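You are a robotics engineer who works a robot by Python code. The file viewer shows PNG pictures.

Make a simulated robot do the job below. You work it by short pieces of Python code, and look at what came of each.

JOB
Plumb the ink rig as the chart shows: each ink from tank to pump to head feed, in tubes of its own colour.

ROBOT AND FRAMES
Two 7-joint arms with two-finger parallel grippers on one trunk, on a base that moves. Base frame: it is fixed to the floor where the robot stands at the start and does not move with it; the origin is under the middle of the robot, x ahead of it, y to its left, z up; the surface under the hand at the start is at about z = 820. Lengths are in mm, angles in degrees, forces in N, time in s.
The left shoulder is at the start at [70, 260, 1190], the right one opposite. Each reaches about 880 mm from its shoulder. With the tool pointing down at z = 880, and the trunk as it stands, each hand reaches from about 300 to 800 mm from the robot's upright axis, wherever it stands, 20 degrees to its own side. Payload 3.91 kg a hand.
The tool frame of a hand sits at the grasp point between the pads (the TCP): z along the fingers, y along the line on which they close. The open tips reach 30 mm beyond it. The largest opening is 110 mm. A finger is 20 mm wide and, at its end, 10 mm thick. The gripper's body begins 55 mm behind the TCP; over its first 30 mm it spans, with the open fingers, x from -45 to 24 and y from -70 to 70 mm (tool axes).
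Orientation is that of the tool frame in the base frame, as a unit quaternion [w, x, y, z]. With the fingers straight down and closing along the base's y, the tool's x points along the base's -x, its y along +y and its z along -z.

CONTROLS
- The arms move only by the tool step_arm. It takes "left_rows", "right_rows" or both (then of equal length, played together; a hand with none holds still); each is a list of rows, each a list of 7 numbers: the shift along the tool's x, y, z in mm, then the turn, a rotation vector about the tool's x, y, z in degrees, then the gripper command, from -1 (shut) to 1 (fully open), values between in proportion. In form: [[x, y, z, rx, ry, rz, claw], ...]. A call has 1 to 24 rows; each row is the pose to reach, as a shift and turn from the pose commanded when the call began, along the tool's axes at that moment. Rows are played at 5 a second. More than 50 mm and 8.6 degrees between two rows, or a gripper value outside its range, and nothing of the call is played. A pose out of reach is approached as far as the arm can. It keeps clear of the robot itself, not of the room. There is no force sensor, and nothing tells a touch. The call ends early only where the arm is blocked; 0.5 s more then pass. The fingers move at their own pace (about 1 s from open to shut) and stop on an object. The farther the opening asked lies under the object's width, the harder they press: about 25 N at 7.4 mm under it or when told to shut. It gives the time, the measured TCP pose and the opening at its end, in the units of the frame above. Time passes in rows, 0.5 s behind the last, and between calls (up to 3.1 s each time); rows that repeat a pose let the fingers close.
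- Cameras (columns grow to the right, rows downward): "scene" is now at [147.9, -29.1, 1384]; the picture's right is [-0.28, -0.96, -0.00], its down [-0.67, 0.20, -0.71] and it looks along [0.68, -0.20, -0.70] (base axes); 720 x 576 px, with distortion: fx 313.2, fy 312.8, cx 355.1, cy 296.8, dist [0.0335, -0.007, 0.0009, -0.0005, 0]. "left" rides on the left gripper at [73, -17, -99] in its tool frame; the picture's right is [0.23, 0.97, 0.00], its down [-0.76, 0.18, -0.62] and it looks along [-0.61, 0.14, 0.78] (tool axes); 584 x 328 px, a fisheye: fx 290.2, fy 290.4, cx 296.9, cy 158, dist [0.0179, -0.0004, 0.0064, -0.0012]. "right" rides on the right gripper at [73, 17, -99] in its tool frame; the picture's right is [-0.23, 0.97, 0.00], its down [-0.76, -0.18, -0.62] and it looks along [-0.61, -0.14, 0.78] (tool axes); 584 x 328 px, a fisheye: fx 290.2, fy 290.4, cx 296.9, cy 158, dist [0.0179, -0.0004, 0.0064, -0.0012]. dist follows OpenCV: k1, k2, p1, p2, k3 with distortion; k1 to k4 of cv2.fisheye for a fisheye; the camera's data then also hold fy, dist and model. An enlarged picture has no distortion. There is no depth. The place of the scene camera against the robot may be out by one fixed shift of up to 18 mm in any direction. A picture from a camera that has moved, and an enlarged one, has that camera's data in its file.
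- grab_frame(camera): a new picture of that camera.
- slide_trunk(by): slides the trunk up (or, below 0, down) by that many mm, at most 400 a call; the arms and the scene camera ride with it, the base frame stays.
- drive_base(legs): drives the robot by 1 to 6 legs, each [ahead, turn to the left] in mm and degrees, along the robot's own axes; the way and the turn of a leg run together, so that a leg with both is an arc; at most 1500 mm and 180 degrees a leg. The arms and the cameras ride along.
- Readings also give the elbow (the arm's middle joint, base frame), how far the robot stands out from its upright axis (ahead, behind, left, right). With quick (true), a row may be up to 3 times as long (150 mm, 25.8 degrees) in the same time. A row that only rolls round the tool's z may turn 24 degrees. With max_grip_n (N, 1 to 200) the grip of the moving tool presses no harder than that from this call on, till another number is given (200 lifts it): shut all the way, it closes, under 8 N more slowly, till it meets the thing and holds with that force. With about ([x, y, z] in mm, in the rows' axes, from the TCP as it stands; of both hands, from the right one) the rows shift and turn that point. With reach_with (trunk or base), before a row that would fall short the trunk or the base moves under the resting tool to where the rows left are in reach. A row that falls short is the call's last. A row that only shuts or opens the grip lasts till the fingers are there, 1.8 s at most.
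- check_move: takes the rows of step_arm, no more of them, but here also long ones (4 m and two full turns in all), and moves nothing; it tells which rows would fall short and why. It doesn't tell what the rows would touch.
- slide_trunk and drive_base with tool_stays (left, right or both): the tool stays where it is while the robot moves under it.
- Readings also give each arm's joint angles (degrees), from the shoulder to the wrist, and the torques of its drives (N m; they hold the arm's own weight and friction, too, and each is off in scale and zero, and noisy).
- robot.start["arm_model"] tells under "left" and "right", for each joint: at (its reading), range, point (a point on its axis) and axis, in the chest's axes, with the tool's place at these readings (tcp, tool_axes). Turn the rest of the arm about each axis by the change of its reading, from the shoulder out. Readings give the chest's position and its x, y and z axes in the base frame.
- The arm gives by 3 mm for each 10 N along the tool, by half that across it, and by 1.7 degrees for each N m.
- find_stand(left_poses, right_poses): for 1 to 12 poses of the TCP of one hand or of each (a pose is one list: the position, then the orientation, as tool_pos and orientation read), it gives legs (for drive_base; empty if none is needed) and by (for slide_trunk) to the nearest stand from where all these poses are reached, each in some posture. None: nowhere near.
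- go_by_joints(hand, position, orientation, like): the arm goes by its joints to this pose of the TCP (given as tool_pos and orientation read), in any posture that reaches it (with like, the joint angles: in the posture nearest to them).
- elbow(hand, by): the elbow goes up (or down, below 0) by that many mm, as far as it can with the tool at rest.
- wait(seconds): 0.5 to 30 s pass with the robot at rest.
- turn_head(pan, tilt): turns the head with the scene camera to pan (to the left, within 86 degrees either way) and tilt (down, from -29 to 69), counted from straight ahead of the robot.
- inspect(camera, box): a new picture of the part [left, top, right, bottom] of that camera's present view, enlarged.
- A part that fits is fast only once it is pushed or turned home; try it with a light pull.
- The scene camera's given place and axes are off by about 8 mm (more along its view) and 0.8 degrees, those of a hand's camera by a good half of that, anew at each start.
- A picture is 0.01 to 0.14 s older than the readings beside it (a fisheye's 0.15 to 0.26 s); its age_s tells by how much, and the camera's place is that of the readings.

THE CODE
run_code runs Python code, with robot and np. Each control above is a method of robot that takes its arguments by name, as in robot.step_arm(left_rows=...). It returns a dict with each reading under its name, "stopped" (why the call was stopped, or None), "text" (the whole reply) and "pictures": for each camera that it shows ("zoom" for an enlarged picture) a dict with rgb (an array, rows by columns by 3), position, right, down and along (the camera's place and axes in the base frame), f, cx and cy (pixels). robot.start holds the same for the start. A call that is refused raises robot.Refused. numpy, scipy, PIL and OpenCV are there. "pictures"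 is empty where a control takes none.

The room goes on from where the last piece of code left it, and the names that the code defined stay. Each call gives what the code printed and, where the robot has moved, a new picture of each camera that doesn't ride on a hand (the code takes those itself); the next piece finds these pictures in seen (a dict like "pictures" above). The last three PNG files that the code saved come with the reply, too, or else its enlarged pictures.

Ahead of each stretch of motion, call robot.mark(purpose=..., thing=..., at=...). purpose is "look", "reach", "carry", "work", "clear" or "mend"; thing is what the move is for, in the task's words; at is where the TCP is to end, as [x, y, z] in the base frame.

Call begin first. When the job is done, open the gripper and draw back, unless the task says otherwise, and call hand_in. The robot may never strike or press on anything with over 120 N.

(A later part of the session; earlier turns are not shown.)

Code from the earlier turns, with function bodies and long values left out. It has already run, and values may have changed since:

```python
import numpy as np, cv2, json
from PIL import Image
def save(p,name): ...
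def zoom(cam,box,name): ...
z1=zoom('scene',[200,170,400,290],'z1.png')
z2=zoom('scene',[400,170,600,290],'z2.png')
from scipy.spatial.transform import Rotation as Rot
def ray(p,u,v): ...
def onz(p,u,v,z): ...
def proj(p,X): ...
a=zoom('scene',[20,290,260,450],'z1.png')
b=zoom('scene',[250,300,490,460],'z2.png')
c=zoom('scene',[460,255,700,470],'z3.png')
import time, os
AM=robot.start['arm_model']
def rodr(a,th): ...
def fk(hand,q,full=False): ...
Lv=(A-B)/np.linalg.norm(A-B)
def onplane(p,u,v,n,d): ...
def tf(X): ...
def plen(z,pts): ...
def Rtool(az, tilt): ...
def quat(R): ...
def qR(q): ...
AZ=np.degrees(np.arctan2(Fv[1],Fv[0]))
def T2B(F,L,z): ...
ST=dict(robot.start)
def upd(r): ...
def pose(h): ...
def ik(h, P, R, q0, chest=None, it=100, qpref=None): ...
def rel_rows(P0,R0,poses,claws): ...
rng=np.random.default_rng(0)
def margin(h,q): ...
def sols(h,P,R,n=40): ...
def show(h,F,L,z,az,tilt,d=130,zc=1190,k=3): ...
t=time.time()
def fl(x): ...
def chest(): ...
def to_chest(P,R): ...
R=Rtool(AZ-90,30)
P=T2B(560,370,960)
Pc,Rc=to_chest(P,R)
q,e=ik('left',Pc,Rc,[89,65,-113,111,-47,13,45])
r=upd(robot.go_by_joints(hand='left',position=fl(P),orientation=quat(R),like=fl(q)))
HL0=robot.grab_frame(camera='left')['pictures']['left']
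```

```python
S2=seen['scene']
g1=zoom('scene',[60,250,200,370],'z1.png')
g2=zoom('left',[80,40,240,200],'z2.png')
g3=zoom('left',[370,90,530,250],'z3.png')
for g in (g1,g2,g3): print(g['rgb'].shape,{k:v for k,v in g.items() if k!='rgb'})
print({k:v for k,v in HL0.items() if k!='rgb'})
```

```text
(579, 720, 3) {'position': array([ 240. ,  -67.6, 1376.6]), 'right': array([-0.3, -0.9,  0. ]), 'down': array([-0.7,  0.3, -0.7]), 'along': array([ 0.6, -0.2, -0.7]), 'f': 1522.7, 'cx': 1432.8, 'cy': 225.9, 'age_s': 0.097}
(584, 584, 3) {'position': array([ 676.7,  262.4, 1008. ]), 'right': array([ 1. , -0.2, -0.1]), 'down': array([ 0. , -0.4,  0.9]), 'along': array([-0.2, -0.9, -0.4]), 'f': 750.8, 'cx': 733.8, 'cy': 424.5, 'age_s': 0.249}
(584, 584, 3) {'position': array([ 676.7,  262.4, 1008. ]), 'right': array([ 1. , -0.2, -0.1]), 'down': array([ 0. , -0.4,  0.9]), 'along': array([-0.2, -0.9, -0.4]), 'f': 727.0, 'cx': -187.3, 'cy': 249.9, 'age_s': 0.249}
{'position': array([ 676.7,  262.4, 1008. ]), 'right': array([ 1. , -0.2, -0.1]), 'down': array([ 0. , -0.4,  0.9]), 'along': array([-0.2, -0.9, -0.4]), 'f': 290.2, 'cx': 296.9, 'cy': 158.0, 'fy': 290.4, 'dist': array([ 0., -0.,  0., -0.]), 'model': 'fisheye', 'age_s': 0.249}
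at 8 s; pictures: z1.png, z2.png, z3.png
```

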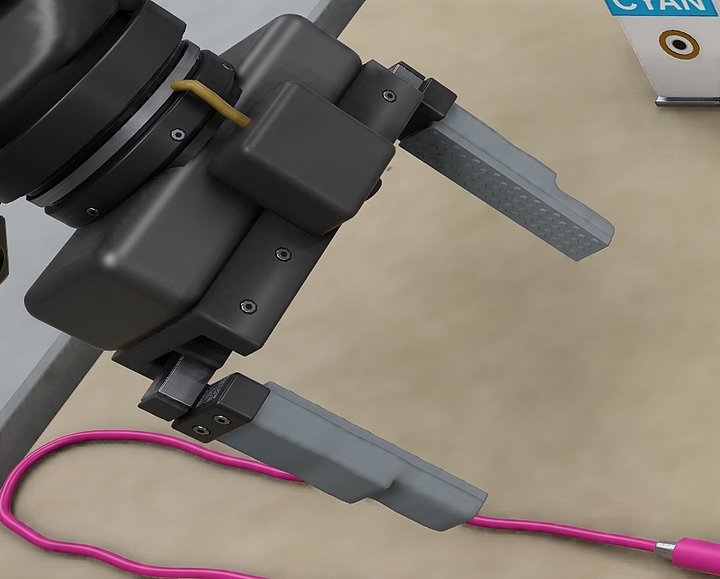

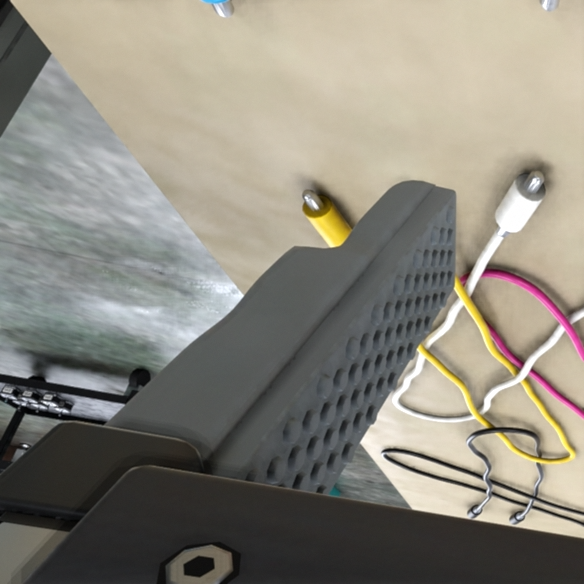

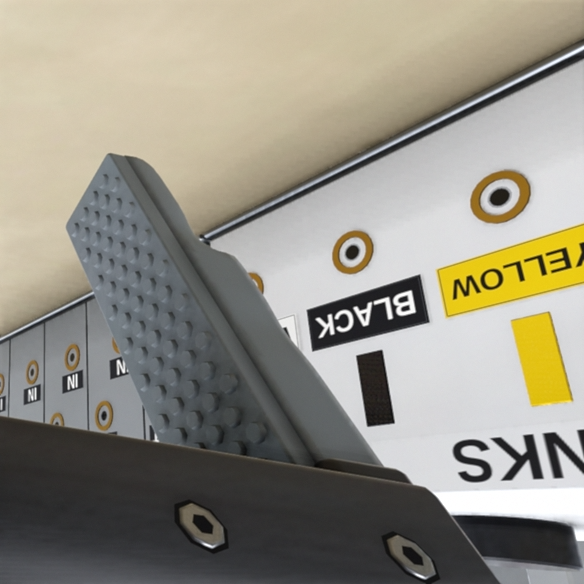

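```python
from scipy import ndimage as ndi
from scipy.optimize import least_squares
def zoom(cam,box,name=None):
    r=robot.inspect(camera=cam,box=[int(round(x)) for x in box])
    p=r['pictures']['zoom'];p['cam']=cam
    if cam!='scene': p['tool']=pose(cam)
    if name: save(p,name)
    return p
for p in (z1,z2,a,b,c): p['cam']='scene'
PORT={'tC':(412,863),'tM':(352,863),'tY':(292,863),'tK':(232,863),'tW':(172,863)}
for i in range(5):
    PORT[f'I{i+1}']=(124-60*i,863);PORT[f'O{i+1}']=(102-60*i,910)
for i,k in enumerate('CYKMW'): PORT['h'+k]=(-185-60*i,863)
PW={k:T2B(832,*v) for k,v in PORT.items()}
def rectify(p,X,half=20,res=0.1):
    s=np.arange(-half,half+1e-6,res);U,V=np.meshgrid(s,s)
    Q=X[None]-U.reshape(-1,1)*Lv[None]-V.reshape(-1,1)*np.array([0,0,1.])
    uv=proj(p,Q).astype(np.float32).reshape(len(s),len(s),2)
    return cv2.remap(p['rgb'],uv[...,0],uv[...,1],cv2.INTER_LINEAR),s
def find_ring(p,X,half=24,res=0.2):
    if (X-p['position'])@p['along']<20: return None
    im,s=rectify(p,X,half,res)
    hsv=cv2.cvtColor(im,cv2.COLOR_RGB2HSV).astype(float)
    m=((hsv[...,0]>12)&(hsv[...,0]<23.5)&(hsv[...,1]>125)&(hsv[...,2]>50)).astype(np.float32)
    rr=np.arange(-13,13.01,res);RR=np.hypot(*np.meshgrid(rr,rr))
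    k=((RR>7.3)&(RR<9.7)).astype(np.float32);k/=k.sum()
    k2=(((RR>11)&(RR<12.5))|(RR<6)).astype(np.float32);k2/=k2.sum()
    sc=cv2.filter2D(m,-1,k-k2,borderType=cv2.BORDER_CONSTANT)
    j,i=np.unravel_index(sc.argmax(),sc.shape)
    if sc.max()<0.35: return None
    # edge refinement on the outer and inner rim of the ring
    g=ndi.gaussian_filter(im[...,0].astype(float)-im[...,2],1.0)/ (ndi.gaussian_filter(im.astype(float).sum(2),1.0)/3+20)
    cx,cy=s[i],s[j]
    for it in range(3):
        th=np.linspace(0,2*np.pi,72,endpoint=False);pts=[[],[]]
        for w,(r0,r1,sg) in enumerate([(8.6,11.6,-1),(5.2,8.4,1)]):
            rs=np.arange(r0,r1,0.05)
            for t in th:
                v=ndi.map_coordinates(g,[(cy+rs*np.sin(t)+half)/res,(cx+rs*np.cos(t)+half)/res],order=1)
                d=sg*ndi.gaussian_filter1d(v,4,order=1);n=d.argmax()
                if d[n]>0.008 and 0<n<len(rs)-1: pts[w].append((cx+rs[n]*np.cos(t),cy+rs[n]*np.sin(t)))
        if min(len(pts[0]),len(pts[1]))<25: return None
        A0,A1=np.array(pts[0]),np.array(pts[1])
        f=lambda x:np.r_[np.hypot(*(A0-x[:2]).T)-x[2],np.hypot(*(A1-x[:2]).T)-x[3]]
        o=least_squares(f,[cx,cy,10,7],loss='soft_l1',f_scale=0.15);cx,cy=o.x[:2]
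    Xc=X-cx*Lv-cy*np.array([0,0,1.])
    return dict(uv=proj(p,Xc)[0],X=Xc,r=o.x[2:],n=len(A0)+len(A1),rms=np.median(np.abs(o.fun)),score=sc.max())
sz=[zoom('scene',bx) for bx in ([180,215,300,290],[280,215,400,290],[370,215,490,290],[450,215,570,290])]
HR1=robot.grab_frame(camera='right')['pictures']['right'];save(HR1,'r.png')
lz=[g3,zoom('left',[470,90,584,190])]
np.set_printoptions(precision=2,suppress=True)
for nm,ps in [('S0',[z1,z2]),('S2',sz),('L',lz)]:
    for p in ps:
        for k,X in PW.items():
            uv=proj(p,X)[0]
            if not(10<uv[0]<p['rgb'].shape[1]-10 and 10<uv[1]<p['rgb'].shape[0]-10): continue
            o=find_ring(p,X)
            if o: print(nm,k,tf(o['X']),o['r'],o['n'],round(o['rms'],2),round(o['score'],2))
```

```text
S0 tM [832.   351.57 863.95] [9.58 7.04] 58 0.08 0.36
S0 tY [832.   291.84 863.88] [9.41 6.9 ] 144 0.11 0.9
S0 tK [832.   232.28 863.76] [9.4  6.91] 144 0.06 0.91
S0 tW [832.   172.73 863.64] [9.39 6.91] 144 0.07 0.9
S0 I1 [832.   124.01 863.51] [9.55 6.72] 144 0.1 0.97
S0 O1 [832.   102.1  910.16] [9.58 6.74] 144 0.07 0.96
S0 I2 [832.    64.42 863.33] [9.58 6.72] 144 0.08 0.96
S0 O2 [832.    42.5  910.06] [9.58 6.73] 144 0.07 0.96
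S0 I3 [832.     4.79 863.23] [9.57 6.72] 144 0.08 0.96
S0 O3 [832.   -17.15 909.9 ] [9.56 6.73] 144 0.09 0.96
S0 I5 [ 832.   -114.58  862.92] [9.56 6.72] 144 0.09 0.94
S0 O5 [ 832.   -136.51  909.63] [9.59 6.69] 144 0.09 0.96
S0 hC [ 832.   -185.23  862.71] [9.43 6.93] 144 0.08 0.9
S0 hY [ 832.   -244.94  862.59] [9.43 6.9 ] 144 0.1 0.9
S0 hK [ 832.   -304.68  862.43] [9.48 6.89] 144 0.08 0.92
S0 hM [ 832.   -364.42  862.3 ] [9.53 6.82] 144 0.08 0.93
S0 hW [ 832.   -424.22  862.13] [9.5  6.83] 144 0.1 0.93
S2 tC [832.   409.   864.02] [9.61 6.67] 144 0.07 0.97
S2 tM [832.   349.55 863.84] [9.6  6.69] 144 0.07 0.97
S2 tY [832.   290.09 863.65] [9.59 6.71] 144 0.06 0.97
S2 tK [832.   230.61 863.45] [9.59 6.7 ] 144 0.06 0.97
S2 tW [832.   171.08 863.27] [9.64 6.7 ] 144 0.06 0.97
S2 tW [832.   170.97 863.33] [9.57 6.71] 144 0.06 0.97
S2 I1 [832.   122.31 863.17] [9.67 6.6 ] 144 0.05 0.97
S2 O1 [832.   100.4  909.74] [9.71 6.62] 144 0.05 0.98
S2 I2 [832.    62.71 862.99] [9.69 6.63] 144 0.06 0.98
S2 O2 [832.    40.79 909.57] [9.72 6.61] 144 0.06 0.99
S2 I3 [832.     3.11 862.8 ] [9.69 6.61] 144 0.06 0.98
S2 O3 [832.   -18.83 909.38] [9.72 6.62] 144 0.07 0.98
S2 I4 [832.   -56.53 862.61] [9.7  6.62] 144 0.07 0.98
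S2 O3 [832.   -18.73 909.36] [9.73 6.59] 144 0.04 0.98
S2 I4 [832.   -56.43 862.56] [9.7  6.62] 144 0.06 0.97
S2 O4 [832.   -78.38 909.18] [9.7  6.61] 144 0.05 0.98
S2 I5 [ 832.   -116.05  862.37] [9.71 6.61] 144 0.04 0.97
S2 O5 [ 832.   -138.    908.99] [9.71 6.6 ] 144 0.05 0.98
S2 hC [ 832.   -186.63  862.17] [9.6  6.74] 144 0.06 0.96
S2 hY [ 832.   -246.29  861.96] [9.62 6.73] 144 0.07 0.95
S2 hY [ 832.   -246.35  862.01] [9.62 6.72] 144 0.07 0.95
S2 hK [ 832.   -306.06  861.82] [9.65 6.69] 144 0.05 0.95
S2 hM [ 832.   -365.79  861.62] [9.67 6.69] 144 0.07 0.95
S2 hW [ 832.   -425.58  861.42] [9.67 6.69] 144 0.06 0.94
L tY [832.   286.53 858.12] [10.04  7.17] 144 0.07 1.0
L tK [832.   223.04 857.16] [10.03  7.26] 144 0.07 0.99
L O2 [832.    17.56 903.65] [10.08  6.94] 70 0.14 0.39
L tM [832.   349.61 859.1 ] [10.02  7.11] 144 0.06 1.0
L tY [832.   286.52 858.15] [10.04  7.18] 144 0.07 1.0
L tK [832.   223.03 857.19] [10.02  7.26] 144 0.07 0.99
at 8 s; pictures: r.png
```

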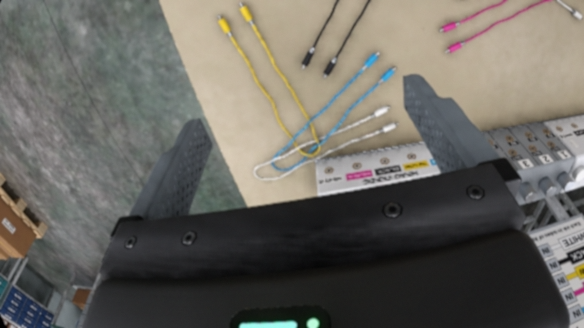

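```python
from scipy.spatial import ConvexHull
def basis(d):
    d=d/np.linalg.norm(d);u=np.cross(d,[0,0,1.]) if abs(d[2])<.95 else np.cross(d,[1.,0,0]);u/=np.linalg.norm(u);return u,np.cross(u,d)
TH=np.linspace(0,2*np.pi,48,endpoint=False)
def circ(C,d,r):
    u,v=basis(d);return C+r*(np.cos(TH)[:,None]*u+np.sin(TH)[:,None]*v)
PR,PL=7.0,26.0
def hull(p,C,d,r=None,l=None):
    r=r or PR;l=l or PL;ch=0.6
    uv=proj(p,np.vstack([circ(C+d*l/2,d,r-ch),circ(C+d*(l/2-ch),d,r),circ(C-d*(l/2-ch),d,r),circ(C-d*l/2,d,r-ch)]))
    H=ConvexHull(uv);return uv[H.vertices],H.equations
def sdist(eq,pts): return (pts@eq[:,:2].T+eq[:,2]).max(1)
def cmap(rgb,col):
    I=rgb.astype(float);R,G,B=I[...,0],I[...,1],I[...,2];S=(R+G+B)/3
    if col=='C': return (B-R)/(S+40)
    if col=='M': return (R-G)/(S+40)
    if col=='Y': return ((R+G)/2-B)/(S+40)
    if col=='W': return 4*(B-R)/(S+40)+S/255
    if col=='K': return 2*(B-R)/(S+40)-1.5*S/255
def edges(p,poly,M,w,n=90,thr=0.012):
    P=np.vstack([poly,poly[:1]]);s=np.r_[0,np.cumsum(np.linalg.norm(np.diff(P,axis=0),axis=1))]
    t=np.linspace(0,s[-1],n,endpoint=False)
    at=lambda t:np.stack([np.interp(t%s[-1],s,P[:,0]),np.interp(t%s[-1],s,P[:,1])],1)
    Q=at(t);T=at(t+1)-at(t-1);N=np.stack([T[:,1],-T[:,0]],1);N/=np.linalg.norm(N,axis=1)[:,None]
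    if ((Q-Q.mean(0))*N).sum()<0:N=-N
    ks=np.arange(-w-2,w+2.01,.25);X=Q[:,None]+ks[None,:,None]*N[:,None]
    V=ndi.map_coordinates(M,[X[...,1],X[...,0]],order=1,mode='nearest')
    D=-ndi.gaussian_filter1d(V,4,axis=1,order=1)*4;D=D[:,8:-8];k=D.argmax(1)
    ok=(D.max(1)>thr)&(k>0)&(k<D.shape[1]-1)
    E=Q+ks[8:-8][k][:,None]*N
    ok&=(E[:,0]>1)&(E[:,1]>1)&(E[:,0]<M.shape[1]-2)&(E[:,1]<M.shape[0]-2)
    return E[ok]
def dvec(az,el=0):
    a,e=np.radians(az),np.radians(el);return np.array([np.cos(a)*np.cos(e),np.sin(a)*np.cos(e),np.sin(e)])
def fit_table(p,col,C0,az0,free=False,search=8):
    # plug lying level at height C0[2]; returns centre, azimuth
    M=ndi.gaussian_filter(cmap(p['rgb'],col),0.7)
    mmpx=np.linalg.norm(C0-p['position'])/p['f']
    # coarse search: inside minus outside
    poly,_=hull(p,C0,dvec(az0));c=poly.mean(0)
    hw=int(np.abs(poly-c).max()+4/mmpx)+2
    k=np.zeros((2*hw+1,2*hw+1),np.uint8);cv2.fillConvexPoly(k,np.round(poly-c+hw).astype(np.int32),1)
    dd=ndi.distance_transform_edt(k==0);ring=((dd>0)&(dd<3/mmpx)).astype(np.float32)
    sc=cv2.filter2D(M.astype(np.float32),-1,k/k.sum()-ring/ring.sum(),borderType=cv2.BORDER_REPLICATE)
    yy,xx=np.mgrid[:sc.shape[0],:sc.shape[1]];sc[np.hypot(xx-c[0],yy-c[1])>search/mmpx]=-9
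    j,i=np.unravel_index(sc.argmax(),sc.shape);uv=proj(p,C0)[0]+np.array([i,j])-c
    C1=onz(p,uv[0],uv[1],C0[2])
    x=np.array([C1[0],C1[1],az0]+([PR,PL] if free else []))
    mk=lambda x:hull(p,np.array([x[0],x[1],C0[2]]),dvec(x[2]),*(x[3:] if free else []))
    for w in (3,2,1.2,1.0):
        E=edges(p,mk(x)[0],M,max(2,w/mmpx))
        o=least_squares(lambda x:sdist(mk(x)[1],E)*mmpx,x,loss='cauchy',f_scale=0.25,diff_step=None,x_scale=[1,1,3]+([1,1] if free else []));x=o.x
    C=np.array([x[0],x[1],C0[2]])
    return dict(C=C,az=x[2],x=x,uv=proj(p,C)[0],E=E,poly=mk(x)[0],rms=np.median(np.abs(o.fun)),n=len(E))
def overlay(p,fits,crop=None):
    im=p['rgb'].copy()
    for o in fits:
        cv2.polylines(im,[np.round(o['poly']*16).astype(np.int32)],True,(0,255,0),1,cv2.LINE_AA,4)
    return im
def sheet(ims,name,cols=4,size=300):
    rows=(len(ims)+cols-1)//cols;S=np.zeros((rows*size,cols*size,3),np.uint8)
    for n,im in enumerate(ims):
        s=size/max(im.shape[:2]);r=cv2.resize(im,None,fx=s,fy=s,interpolation=cv2.INTER_AREA if s<1 else cv2.INTER_CUBIC)[:size,:size]
        S[n//cols*size:n//cols*size+r.shape[0],n%cols*size:n%cols*size+r.shape[1]]=r
    Image.fromarray(S).save(name)
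def cropfit(p,o,m=1.0):
    im=overlay(p,[o]);c=o['poly'].mean(0);h=int(np.abs(o['poly']-c).max()*(1+m))
    im=np.pad(im,((h,h),(h,h),(0,0)));i,j=int(c[0]),int(c[1])
    return im[max(j,0):j+2*h,max(i,0):i+2*h]
PLUG=dict(M1=('M',(204,366),-97),M2=('M',(193,386),-97),C1=('C',(190,444),-75),C2=('C',(180,475),-75),W1=('W',(272,370),62),W2=('W',(254,395),62),Y1=('Y',(267,417),102),Y2=('Y',(270,445),102),
 M3=('M',(435,343),-65),M4=('M',(446,361),-65),K1=('K',(589,419),-108),K2=('K',(606,449),-108),K3=('K',(552,343),-40),K4=('K',(575,353),-40),C3=('C',(497,329),135),C4=('C',(515,342),135),W3=('W',(483,290),105),W4=('W',(494,302),105),Y3=('Y',(651,405),-150),Y4=('Y',(673,401),-150))
PF={};ims=[];PZ={}
for k,(col,(u,v),az) in PLUG.items():
    bx=np.array([u-60,v-48,u+60,v+48]);bx[[0,2]]-=max(0,bx[2]-720)
    p=zoom('scene',bx);PZ[k]=p
    o=fit_table(p,col,onz(S2,u,v,827),az+AZ,free=True);PF[k]=o;ims.append(cropfit(p,o))
    print(k,tf(o['C']),round(o['az']-AZ,1),o['x'][3:],round(o['rms'],2),o['n'])
sheet(ims,'s.png',5,220)
```

```text
M1 [560.81 317.29 827.  ] -101.2 [ 5.92 26.09] 0.02 87
M2 [517.99 325.73 827.  ] -101.2 [ 5.94 26.14] 0.02 87
C1 [415.76 292.35 827.  ] -90.0 [ 5.94 26.02] 0.02 88
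C2 [372.22 292.22 827.  ] -90.0 [ 5.95 26.07] 0.03 88
W1 [554.39 185.01 827.  ] 67.0 [ 6.05 25.93] 0.03 88
W2 [500.86 208.09 827.  ] 68.7 [ 6.03 25.94] 0.01 84
Y1 [460.69 175.13 827.  ] 105.2 [ 5.88 24.62] 0.05 88
Y2 [415.54 160.48 827.  ] 99.3 [ 5.95 24.59] 0.06 88
M3 [ 615.38 -142.77  827.  ] -68.2 [ 5.97 26.1 ] 0.01 80
M4 [ 574.78 -154.87  827.  ] -72.9 [ 5.99 25.95] 0.04 81
K1 [ 465.48 -381.43  827.  ] -107.6 [ 5.83 25.99] 0.05 84
K2 [ 418.7  -385.59  827.  ] -107.3 [ 5.81 26.1 ] 0.01 83
K3 [ 622.02 -385.22  827.  ] -38.9 [ 5.78 26.4 ] 0.07 82
K4 [ 596.19 -419.99  827.  ] -36.8 [ 5.79 26.65] 0.08 84
C3 [ 653.8  -280.12  827.  ] 128.0 [ 5.92 26.25] 0.04 84
C4 [ 620.39 -308.48  827.  ] 130.8 [ 5.9  26.27] 0.03 84
W3 [ 771.85 -283.12  827.  ] 107.0 [ 6.08 25.86] 0.02 85
W4 [ 730.39 -299.22  827.  ] 112.3 [ 6.07 25.33] 0.06 86
Y3 [ 492.45 -502.38  827.  ] -166.7 [ 5.9  25.68] 0.04 85
Y4 [ 502.93 -544.39  827.  ] -166.8 [ 5.86 24.63] 0.04 86
at 8 s; pictures: s.png
```

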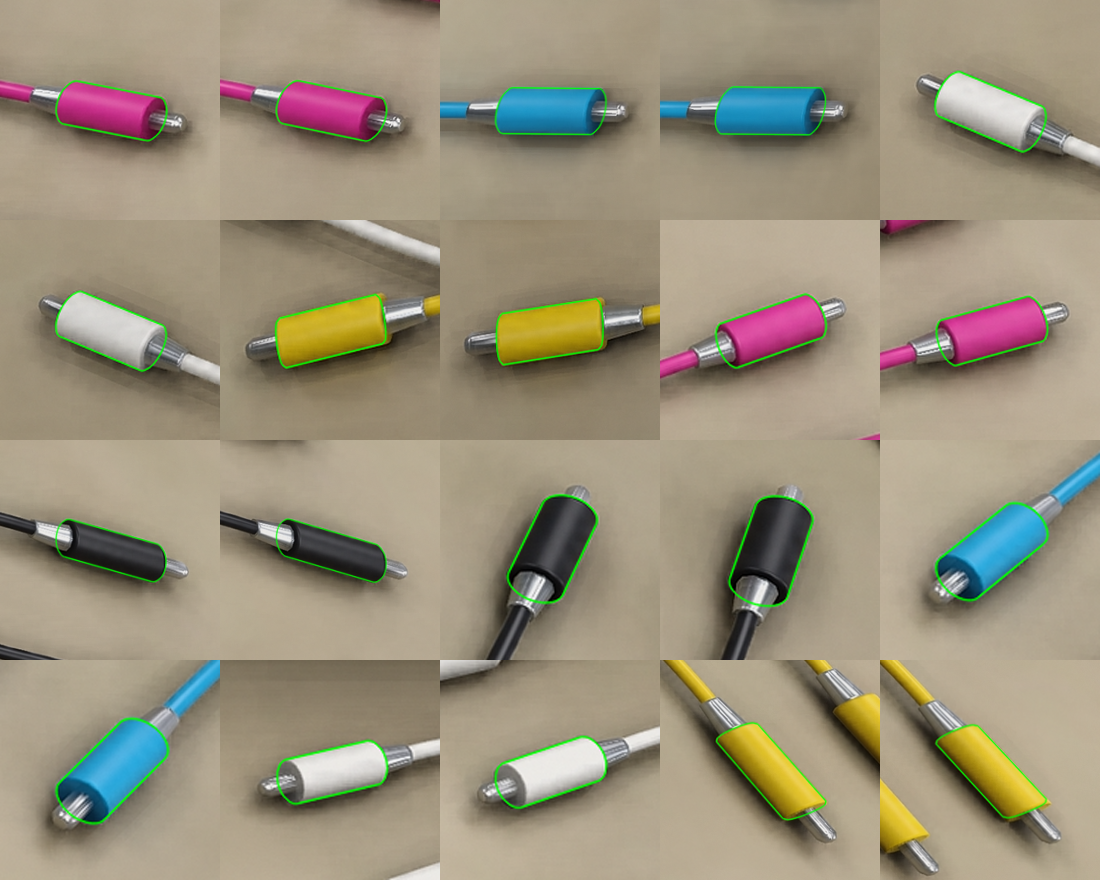

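```python
PR,PL=6.0,26.0
OBS=[]  # (picture, name, uv)
ims=[]
def box_at(full,X,w,h=None):
    h=h or w;u,v=proj(full,X)[0];H,W=full['rgb'].shape[:2]
    u=np.clip(u,w/2,W-w/2);v=np.clip(v,h/2,H-h/2)
    return [u-w/2,v-h/2,u+w/2,v+h/2]
def inside(p,X,m=15):
    if (X-p['position'])@p['along']<20: return False
    u,v=proj(p,X)[0];return m<u<p['rgb'].shape[1]-m and m<v<p['rgb'].shape[0]-m
for k,(col,_,_) in PLUG.items():
    o=fit_table(PZ[k],col,PF[k]['C'],PF[k]['az']);PF[k]=o;OBS.append((PZ[k],k,o['uv']))
    for p in (a,b,c):
        if inside(p,o['C'],25):
            o2=fit_table(p,col,o['C'],o['az']);OBS.append((p,k,o2['uv']));print('S0',k,tf(o2['C'])-tf(o['C']),round(o2['rms'],2))
for cam,full,ks in [('left',HL0,['M1','W1','W2','M3','M4']),('right',HR1,['Y3','Y4','K3','K4','C3','C4','W3','W4','M3','M4'])]:
    for k in ks:
        p=zoom(cam,box_at(full,PF[k]['C'],100))
        o=fit_table(p,PLUG[k][0],PF[k]['C'],PF[k]['az'],search=22);ims.append(cropfit(p,o))
        print(cam,k,tf(o['C'])-tf(PF[k]['C']),round(o['az']-PF[k]['az'],1),round(o['rms'],2),o['n']);OBS.append((p,k,o['uv']))
sheet(ims,'s.png',5,220)
rz=[zoom('right',[305,130,405,190]),zoom('right',[370,120,470,180]),zoom('right',[484,110,584,180])]
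for ps,ok in [([z1,z2],None),(sz,None),(lz,['tM','tY','tK']),(rz,None)]:
    for p in ps:
        for k,X in PW.items():
            if not inside(p,X) or (ok and k not in ok): continue
            o=find_ring(p,X)
            if o and o['n']>120:
                OBS.append((p,k,o['uv']))
                if p['cam']=='right':print(k,tf(o['X']),o['r'],o['n'])
```

```text
S0 M1 [-0.28  2.1   0.  ] 0.01
S0 M2 [-0.35  2.03  0.  ] 0.02
S0 C1 [-0.64  1.96  0.  ] 0.02
S0 C2 [-0.76  1.97  0.  ] 0.02
S0 W1 [-0.07  1.85  0.  ] 0.01
S0 W2 [-0.1   1.86  0.  ] 0.0
S0 Y1 [-0.35  2.08  0.  ] 0.01
S0 Y2 [-0.66  2.06  0.  ] 0.01
S0 M3 [0.05 1.31 0.  ] 0.01
S0 M4 [-0.22  1.25  0.  ] 0.01
S0 K1 [-0.56  0.8   0.  ] 0.02
S0 K2 [-0.61  0.82  0.  ] 0.17
S0 K3 [-0.28  0.89  0.  ] 0.24
S0 K4 [-0.18  0.86  0.  ] 0.28
S0 C3 [0.09 0.96 0.  ] 0.02
S0 C4 [-0.11  0.92  0.  ] 0.02
S0 W3 [0.71 0.7  0.  ] 0.11
S0 W4 [0.62 0.83 0.  ] 0.23
S0 Y3 [-0.41  0.31  0.  ] 0.03
S0 Y4 [-0.47  0.26  0.  ] 0.22
left M1 [-12.67  12.55   0.  ] -0.5 0.07 73
left W1 [-14.07  15.13   0.  ] -0.9 0.06 86
left W2 [-13.54  14.87   0.  ] -0.8 0.05 86
left M3 [-19.28  25.55   0.  ] -2.6 0.24 84
left M4 [-18.73  27.73   0.  ] -2.8 0.3 82
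right Y3 [-18.99   1.4    0.  ] -0.2 0.09 88
right Y4 [-18.74   1.45   0.  ] -0.3 0.1 90
right K3 [-18.63   1.36   0.  ] -0.3 0.28 81
right K4 [-18.9   1.2   0. ] 0.0 0.19 82
right C3 [-17.85   0.68   0.  ] -0.6 0.1 90
right C4 [-18.45   1.18   0.  ] -0.3 0.03 83
right W3 [-18.17   0.83   0.  ] 0.0 0.16 89
right W4 [-18.02   0.86   0.  ] -0.4 0.13 88
right M3 [-17.59   1.8    0.  ] -0.5 0.14 85
right M4 [-17.79   1.96   0.  ] -0.3 0.03 85
Traceback (most recent call last):
  File "code14", line 31, in <module>
    if p['cam']=='right':print(k,tf(o['X']),o['r'],o['n'])
       ~^^^^^^^
KeyError: 'cam'
at 8 s; pictures: s.png
```

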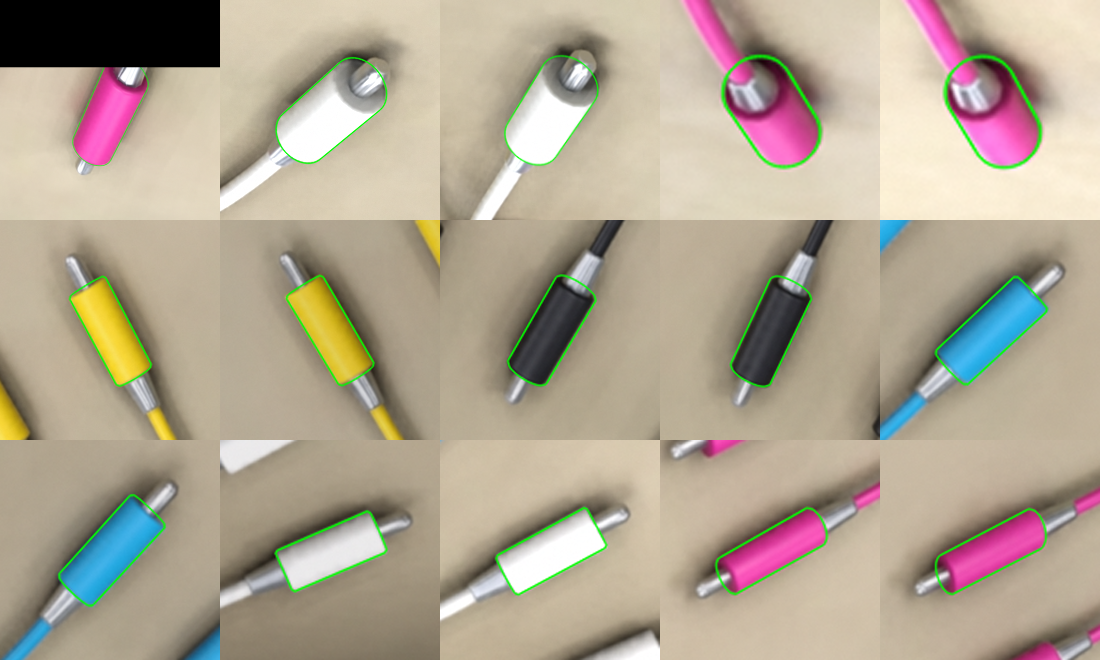

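```python
for p in (g1,): p['cam']='scene'
for p in (g2,g3): p['cam']='left';p['tool']=pose('left')
OBS=[o for o in OBS if o[1] not in PW]
for ps,ok in [([z1,z2],None),(sz,None),(lz,['tM','tY','tK']),(rz,None)]:
    for p in ps:
        for k,X in PW.items():
            if not inside(p,X) or (ok and k not in ok): continue
            o=find_ring(p,X,half=30)
            if o and o['n']>120:
                OBS.append((p,k,o['uv']))
                if p['cam']=='right':print(k,tf(o['X']),o['r'],o['n'])
f1=zoom('left',[165,60,215,130]);f2=zoom('left',[385,110,435,180]);f3=zoom('right',[170,108,220,178]);f4=zoom('right',[390,62,440,132])
f5=zoom('scene',[125,330,175,370]);f6=zoom('scene',[150,275,200,315])
def grid(p,step=50):
    im=p['rgb'].copy()
    for x in range(0,im.shape[1],step):
        cv2.line(im,(x,0),(x,6),(255,0,0),1);cv2.putText(im,str(x),(x+1,16),0,.35,(255,0,0))
    for y in range(0,im.shape[0],step):
        cv2.line(im,(0,y),(6,y),(255,0,0),1);cv2.putText(im,str(y),(7,y+4),0,.35,(255,0,0))
    return im
def mark(im,uv,col=(0,255,0),r=3):
    for u,v in np.atleast_2d(uv):
        if abs(u)<5000 and abs(v)<5000: cv2.circle(im,(int(round(u*16)),int(round(v*16))),r*16,col,1,cv2.LINE_AA,4)
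    return im
def tips(h):
    P,R=pose(h);w=ST[h+'_width']/2
    return np.array([P+R@np.array([x,y,30]) for y in(-w,w) for x in(10,-10)])
print([f['rgb'].shape for f in (f1,f2,f3,f4,f5,f6)])
Image.fromarray(np.hstack([mark(grid(f),proj(f,tips('left'))) for f in (f1,f2)])).save('a.png')
Image.fromarray(np.hstack([mark(grid(f),proj(f,tips('right'))) for f in (f3,f4)])).save('b.png')
Image.fromarray(np.hstack([mark(grid(f),proj(f,tips('left'))) for f in (f5,f6)])).save('c.png')
```

```text
hK [ 832.   -297.7   840.62] [9.82 7.25] 133
hM [ 832.   -360.26  840.08] [9.82 7.21] 131
hY [ 832.   -235.36  841.05] [9.71 7.34] 135
hK [ 832.   -297.81  840.48] [9.74 7.31] 133
I2 [832.    86.74 843.76] [9.96 6.95] 121
O2 [832.    63.91 892.33] [9.94 6.96] 137
I3 [832.    24.79 843.18] [9.92 7.  ] 136
O3 [832.     1.98 891.78] [9.98 6.95] 144
[(584, 584, 3), (584, 584, 3), (584, 584, 3), (584, 584, 3), (579, 720, 3), (579, 720, 3)]
at 8 s; pictures: a.png, b.png, c.png
```

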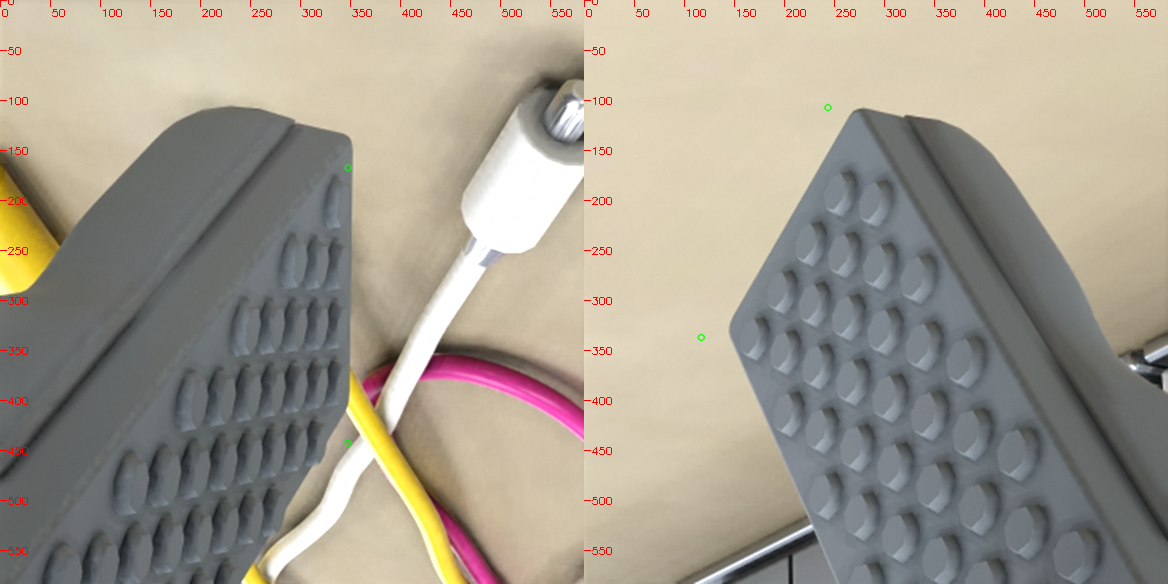

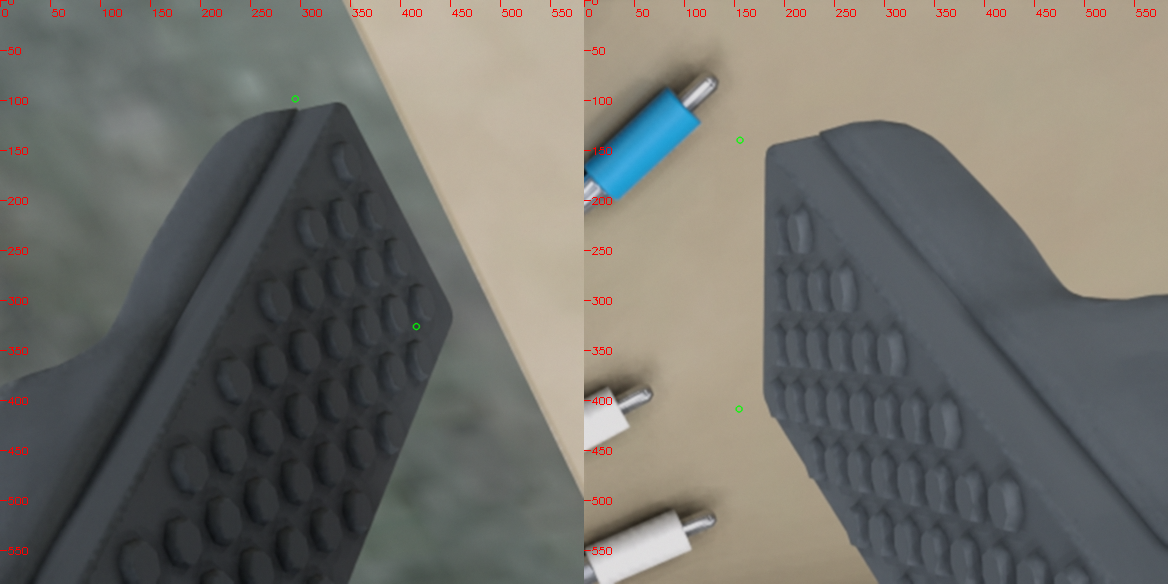

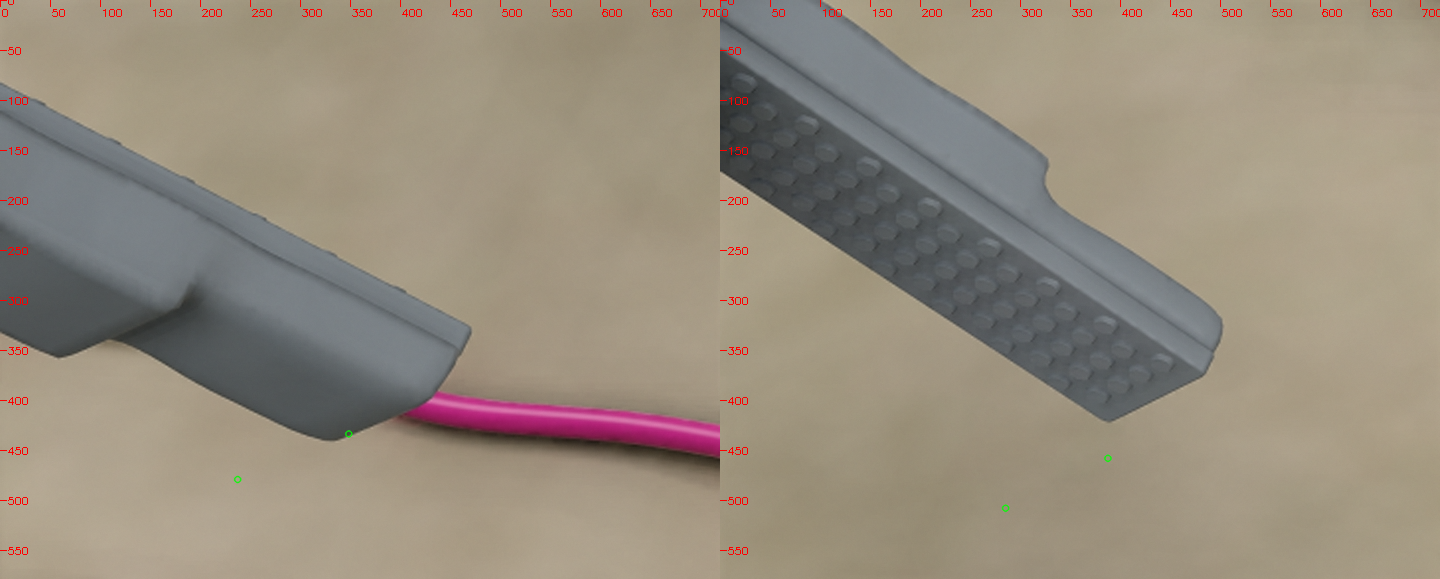

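```python
FOBS=[]
def fobs(p,h,sx,sy,uv): FOBS.append((p,h,pose(h),ST[h+'_width']/2,sx,sy,np.array(uv,float)))
fobs(f1,'left',1,-1,(352,135));fobs(f1,'left',-1,-1,(350,408));fobs(f2,'left',1,1,(274,105));fobs(f2,'left',-1,1,(142,330))
fobs(f3,'right',1,-1,(343,100));fobs(f3,'right',-1,-1,(455,317));fobs(f4,'right',1,1,(182,144));fobs(f4,'right',-1,1,(179,402))
fobs(f5,'left',-1,-1,(473,328));fobs(f6,'left',-1,1,(484,376));fobs(f6,'left',1,1,(388,423))
CAL={c:np.zeros(6) for c in('scene','left','right')};CAL['shift']=np.zeros(3)
def camR(p):
    M=np.stack([p['right'],p['down'],p['along']],1).astype(float);U,_,Vt=np.linalg.svd(M);return U@Vt
def corr(p,cal=None,extra=None):
    cal=cal or CAL;c=cal[p['cam']];R=camR(p);q=dict(p)
    pos=np.array(p['position'],float)+R@c[:3];rv=c[3:]
    if p['cam']=='scene': pos=pos+rodr([0,0,1],np.radians(p.get('head',-19.7)))@cal['shift']
    R=R@Rot.from_rotvec(np.radians(rv)).as_matrix()
    if extra is not None:
        pos=pos+extra[:3];R=Rot.from_rotvec(np.radians(extra[3:])).as_matrix()@R
    q['position']=pos;q['right'],q['down'],q['along']=R.T;return q
for p in (z1,z2,a,b,c): p['head']=-0.1
def port_xyz(k,g):
    # g: F0,L0,z0,daz,pitch,tank off,head off,out dL,out dz
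    F0,L0,z0,daz,sp,ot,oh,dl,dz=g
    if k[0]=='t': L=ot+sp*(4-'CMYKW'.index(k[1]));z=z0
    elif k[0]=='h': L=oh-sp*'CYKMW'.index(k[1]);z=z0
    else:
        L=sp*(3-int(k[1]))+(dl if k[0]=='O' else 0);z=z0+(dz if k[0]=='O' else 0)
    return T2B(F0,L0,z)+L*(rodr([0,0,1],np.radians(daz))@Lv)
def run_ba(verbose=True):
    global CAL,GEO,ZT,PXY,FING,SHOT
    names=sorted({o[1] for o in OBS if o[1] not in PW})
    key=lambda p:(p['cam'],)+tuple(np.round(p['position'],1))
    shots=sorted({key(o[0]) for o in OBS}|{key(o[0]) for o in FOBS})
    x0=np.r_[CAL['scene'],CAL['left'],CAL['right'],CAL['shift'],GEO,ZT,FING,np.concatenate([PXY[n] for n in names]),np.zeros(6*len(shots))]
    pics={}
    for p,k,uv in OBS: pics.setdefault(key(p),[p,[]])[1].append((k,np.array([(uv[0]-p['cx'])/p['f'],(uv[1]-p['cy'])/p['f']])))
    def un(x):
        cal=dict(scene=x[:6],left=x[6:12],right=x[12:18],shift=x[18:21]);n=33+2*len(names)
        return cal,x[21:30],x[30],x[31:33],dict(zip(names,x[33:n].reshape(-1,2))),dict(zip(shots,x[n:].reshape(-1,6)))
    def res(x,det=False):
        cal,g,zt,fg,xy,sh=un(x);out=[];D={}
        for ky,(p,l) in pics.items():
            q=corr(p,cal,sh[ky]);X=np.array([port_xyz(k,g) if k in PW else np.r_[xy[k],zt+6] for k,_ in l])-q['position']
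            d=X@q['along'];e=(np.stack([X@q['right'],X@q['down']],1)/d[:,None]-np.array([u for _,u in l]))*d[:,None]
            out.append((e/(0.1+d[:,None]*0.0004)).ravel());D[ky]=[(k,ee) for (k,_),ee in zip(l,e)]
        for p,h,(P,R),w,sx,sy,uv in FOBS:
            q=corr(p,cal,sh[key(p)] if p['cam']=='scene' else None);X=P+R@np.array([sx*fg[0],sy*(w+fg[1]),30]);d=(X-q['position'])@q['along']
            e=(proj(q,X)[0]-uv)/p['f']*d;out.append(e/(0.7 if p['cam']=='scene' else 0.3));D.setdefault('f'+p['cam'],[]).append((h,e))
        out+= [cal['scene']/[5,5,8,.6,.6,.6],cal['left']/[3,3,4,.4,.4,.4],cal['right']/[3,3,4,.4,.4,.4],cal['shift']/10,[(fg[0]-10)/.5,fg[1]/.5,(zt-820)/10]]
        out+=[v/[.4,.4,.4,.06,.06,.06] for v in sh.values()]
        return D if det else np.concatenate(out)
    o=least_squares(res,x0,loss='soft_l1',f_scale=2.0,max_nfev=25)
    CAL,GEO,ZT,FING,xy,SHOT=un(o.x);PXY.update(xy)
    sd=np.sqrt(np.diag(np.linalg.inv(o.jac.T@o.jac)))
    if verbose:
        print('cost',o.cost,len(o.fun));print(CAL);print('GEO',GEO,'ZT',ZT,'FING',FING);print('sd',sd[:33])
        for ky,l in res(o.x,True).items(): print(ky if isinstance(ky,str) else (ky[0],SHOT[ky]),len(l),np.sqrt(np.mean([e**2 for _,e in l])).round(2),max(l,key=lambda t:np.abs(t[1]).max()))
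GEO=np.array([820,5,860,0,60,168,-190,-22,47.]);ZT=820.;FING=np.array([10,0.]);PXY={k:PF[k]['C'][:2].copy() for k in PF}
t=time.time();run_ba();print(time.time()-t)
```

```text
cost 337.62371620296216 286
{'scene': array([-0.4 ,  2.87, -0.57,  0.34, -0.01, -0.13]), 'left': array([-0.51, -0.67,  6.17, -0.48,  0.  , -0.26]), 'right': array([-0.61, -1.39,  4.  , -0.47, -0.4 , -0.41]), 'shift': array([-2.82,  0.42, -1.52])}
GEO [ 827.52    4.65  865.13    0.05   59.45  167.46 -189.1   -21.55   46.31] ZT 818.7480163843343 FING [ 9.47 -1.67]
sd [2.98 4.31 5.75 0.13 0.15 0.15 0.86 0.5  2.19 0.11 0.3  0.17 0.74 0.96
 2.26 0.35 0.24 0.19 3.18 2.75 5.61 3.6  2.86 1.43 0.2  0.29 0.88 0.89
 0.2  0.27 1.51 0.2  0.82]
('scene', array([-0.5 ,  0.83,  0.38, -0.02, -0.01,  0.  ])) 44 0.15 ('K4', array([-0.09,  0.34]))
('scene', array([-0.01, -0.34, -0.91,  0.01,  0.  , -0.  ])) 36 0.21 ('M1', array([0.04, 0.47]))
('left', array([ 4.79, -5.27,  0.18, -0.07, -0.24,  0.81])) 10 0.12 ('M4', array([-0.27,  0.16]))
('right', array([ 6.8 , -0.25, -0.75, -0.02, -0.81,  0.09])) 18 0.34 ('hM', array([ 0.07, -0.67]))
fleft 4 0.54 ('left', array([-0.68, -0.84]))
fright 4 0.59 ('right', array([-1.07, -0.72]))
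fscene 3 9.4 ('left', array([-11.19,   6.03]))
11.954864978790283
at 8 s; pictures: none, as the robot has not moved
```

```python
_ls=least_squares
def run_ba2():
    global least_squares
    least_squares=lambda f,x0,**k:_ls(f,x0,max_nfev=25)
    try: run_ba()
    finally: least_squares=_ls
run_ba2()
```

```text
cost 17.0868289324885 286
{'scene': array([ -5.37,   7.68, -14.49,   0.03,   0.23,   0.23]), 'left': array([-1.25,  0.08,  0.65, -0.42,  0.12, -0.57]), 'right': array([-1.87,  0.45, -3.99, -0.15, -0.21,  0.07]), 'shift': array([-4.23,  1.03, -0.62])}
GEO [ 816.4     5.24  864.26   -0.49   60.02  169.26 -190.95  -22.02   47.01] ZT 819.1538518606119 FING [9.82 0.71]
sd [2.51 3.8  4.43 0.1  0.08 0.07 0.37 0.28 0.55 0.08 0.11 0.09 0.3  0.42
 0.64 0.14 0.09 0.07 2.64 2.33 5.19 0.73 0.42 0.55 0.08 0.08 0.29 0.25
 0.16 0.17 0.45 0.12 0.21]
('scene', array([-0.19, -0.1 ,  0.04, -0.02,  0.02, -0.02])) 44 0.07 ('C3', array([ 0.25, -0.19]))
('scene', array([ 0.14,  0.16, -0.04,  0.02, -0.02,  0.02])) 36 0.1 ('W3', array([-0.12,  0.35]))
('left', array([ 0.05,  0.08,  0.05, -0.02, -0.02, -0.01])) 10 0.07 ('W2', array([ 0.1 , -0.21]))
('right', array([ 0.17,  0.03,  0.18, -0.  , -0.02, -0.01])) 18 0.1 ('C3', array([ 0.28, -0.05]))
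fleft 4 0.16 ('left', array([-0.03,  0.24]))
fright 4 0.05 ('right', array([-0.02, -0.09]))
fscene 3 0.28 ('left', array([-0.43,  0.01]))
at 8 s; pictures: none, as the robot has not moved
```

```python
def refresh():
    global AZR,NR,LR
    for k in PW: PW[k]=port_xyz(k,GEO)
    AZR=AZ+GEO[3];NR=dvec(AZR);LR=dvec(AZR+90)
refresh()
UP=np.array([0,0,1.]);TILT=23.
def goff(t=TILT,back=10.5,up=5.):
    t=np.radians(t);return np.array([10-back*np.cos(t)-up*np.sin(t),0,30+back*np.sin(t)-up*np.cos(t)])
GO=goff()
def wrap(a): return (a+180)%360-180
def s2pose(s):
    R=Rtool(s[3],s[4]);return np.array(s[:3])-R@GO,R
AZC={'left':AZ-90,'right':AZ}
def state(h):
    P,R=pose(h);az=np.degrees(np.arctan2(R[1,1],R[0,1]))-90;az=AZC[h]+wrap(az-AZC[h])
    t=np.degrees(np.arctan2(R[:,2]@dvec(az),-R[2,2]));return np.r_[P+R@GO,az,t]
def S(X,az,t=TILT): return np.r_[X,az,t]
def smooth(W,rad=0.35):
    W=[np.array(w,float) for w in W];out=[W[0]]
    for i in range(1,len(W)-1):
        A_=W[i]+(W[i-1]-W[i])*(rad if i>1 else .5);B_=W[i]+(W[i+1]-W[i])*(rad if i<len(W)-2 else .5)
        for u in np.linspace(0,1,12): out.append((1-u)**2*A_+2*u*(1-u)*W[i]+u*u*B_)
    out.append(W[-1]);D=[out[0]]
    for p,q in zip(out[:-1],out[1:]):
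        for u in np.linspace(0,1,9)[1:]: D.append(p+(q-p)*u)
    return np.array(D)
def timed(D,v=38,w=8.0,ease=2.0,nmin=1):
    ps=[s2pose(s) for s in D]
    c=[max(np.linalg.norm(q[0]-p[0])/v,np.degrees(Rot.from_matrix(p[1].T@q[1]).magnitude())/w)+1e-9 for p,q in zip(ps[:-1],ps[1:])]
    s=np.r_[0,np.cumsum(c)];n=max(nmin,int(np.ceil(s[-1]+ease)))
    tt=np.linspace(0,n,n*20+1);vel=np.clip(np.minimum(tt,n-tt)/max(min(ease,n/2),1e-6),0,1);u=np.r_[0,np.cumsum((vel[1:]+vel[:-1])/2)];u=u[20::20]/u[-1]*s[-1]
    return np.stack([np.interp(u,s,D[:,i]) for i in range(5)],1)
def cl(w): return float(np.clip(w/55-1,-1,1))
CLAW={'left':1.0,'right':1.0}
def plan(h,wps,v=38,w=8.0,ease=2.0,nmin=1,start=None):
    return timed(smooth([state(h) if start is None else start]+list(wps)),v,w,ease,nmin)
def check(h,states):
    P0,R0=pose(h);states=np.array(states)
    if len(states)>24: states=states[np.round(np.linspace(0,len(states)-1,24)).astype(int)]
    rows=rel_rows(P0,R0,[s2pose(s) for s in states],[CLAW[h]]*len(states))
    return robot.check_move(**{h+'_rows':rows})['text']
def play(h,states,claws=None,**kw):
    n=len(states);claws=[CLAW[h]]*n if claws is None else (list(claws) if np.ndim(claws) else [claws]*n)
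    P0,R0=pose(h);i=0;parts=int(np.ceil(n/24));m=int(np.ceil(n/parts))
    while i<n:
        ps=[s2pose(s) for s in states[i:i+m]]
        r=upd(robot.step_arm(**{h+'_rows':rel_rows(P0,R0,ps,claws[i:i+m])},**kw))
        CLAW[h]=claws[min(n,i+m)-1];P0,R0=ps[-1];i+=m
        if r['stopped']: print('STOPPED',r['stopped']);print(r['text']);break
    AZC[h]=states[min(n,i)-1][3]
    e=state(h)-states[-1]
    print(h,'rows',n,'t',r['time_s'],'err',e,'w',ST[h+'_width'],'q',np.round(ST[h+'_joint angles']))
    return r
def scene_now():
    global SC
    SC=robot.grab_frame(camera='scene')['pictures']['scene'];SC['cam']='scene';SC['head']=ST['robot x, y, heading'][2];return corr(SC)
def czoom(cam,box,name=None):
    p=zoom(cam,box,name);p['head']=ST['robot x, y, heading'][2];q=corr(p);q['raw']=p;return q
def hand_now(h):
    p=robot.grab_frame(camera=h)['pictures'][h];p['cam']=h;p['tool']=pose(h);q=corr(p);q['raw']=p;return q
PG={}
for k in PLUG:
    o=fit_table(corr(PZ[k]),PLUG[k][0],np.r_[PXY[k],ZT+6],PF[k]['az']);PG[k]=(o['C'],o['az'])
    print(k,tf(o['C']),round(o['az']-AZR,1))
C,az=PG['M1']
pre=S(C+26*UP-10*dvec(az),az)
print(state('left'),pre)
def pin(k,gap): return PW[k]-NR*(13+gap)   # centre of the plug body with its shoulder gap mm from the face
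seq=[pre,S(C,az),S(C+50*UP,az),S(pin('tM',110)+30*UP,(az+AZR)/2),S(pin('tM',30),AZR),S(pin('tM',-3),AZR)]
print(check('left',seq))
```

```text
M1 [547.   325.44 825.15] -100.9
M2 [503.68 334.26 825.15] -100.9
C1 [399.94 300.93 825.15] -89.8
C2 [355.85 301.06 825.15] -89.7
W1 [539.78 191.54 825.15] 67.3
W2 [485.7  215.23 825.15] 68.9
Y1 [444.91 181.39 825.15] 105.4
Y2 [399.06 166.82 825.15] 99.5
M3 [ 599.79 -141.04  825.15] -68.0
M4 [ 558.52 -152.98  825.15] -72.6
K1 [ 446.48 -381.77  825.15] -107.5
K2 [ 399.04 -385.73  825.15] -107.1
K3 [ 605.18 -386.5   825.15] -38.7
K4 [ 578.94 -421.67  825.15] -36.6
C3 [ 637.96 -280.3   825.15] 128.1
C4 [ 603.95 -308.83  825.15] 131.0
W3 [ 757.5  -283.99  825.15] 106.6
W4 [ 715.34 -299.97  825.15] 112.7
Y3 [ 473.12 -504.4   825.15] -166.6
Y4 [ 483.   -547.14  825.15] -166.6
[ 650.29  136.59  934.6  -110.39   30.13] [ 631.31  123.31  851.15 -121.79   23.  ]
every row is in reach
at 8 s; pictures: scene
```

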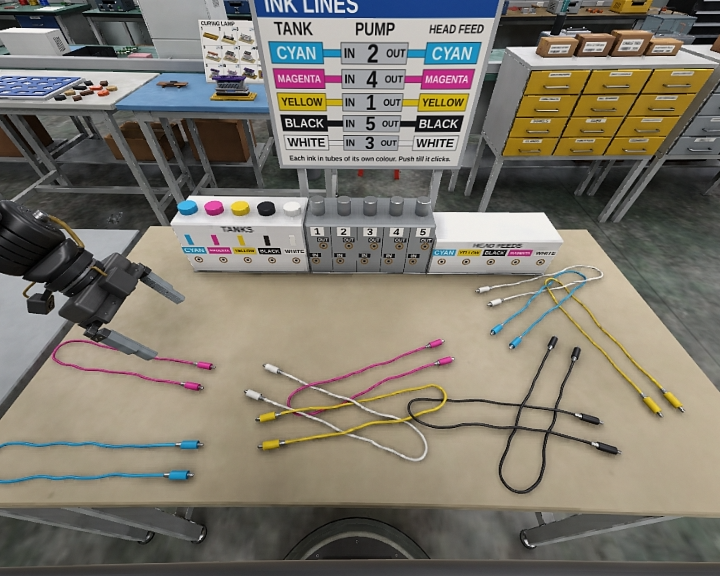

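```python
OPEN=cl(32)
robot.mark(purpose='reach',thing='magenta tube, first plug',at=fl(s2pose(S(C,az))[0]))
st=plan('left',[pre],v=25,nmin=6)
play('left',st,OPEN)
def look_plug(h,col,C,az,name='h.png'):
    H=hand_now(h);p=czoom(h,box_at(H,C,100))
    o=fit_table(p,col,C,az,search=8)
    d=o['C']-C;print('hand cam: along %.2f side %.2f daz %.1f rms %.2f n %d'%(d@dvec(az),d@dvec(az+90),o['az']-az,o['rms'],o['n']))
    im=overlay(p,[o]);big=cv2.resize(H['rgb'],None,fx=584/328,fy=584/328)[:584]
    Image.fromarray(np.hstack([im,big])).save(name);return o,p
o,p=look_plug('left','M',C,az)
```

```text
left rows 6 t 9.4 err [-2.24  0.07  0.47  0.18  0.19] w 31.8 q [  99.   58. -117.  109.  -56.   16.   40.]
hand cam: along -0.72 side -0.98 daz -0.3 rms 0.01 n 79
at 9 s; pictures: scene, h.png
```

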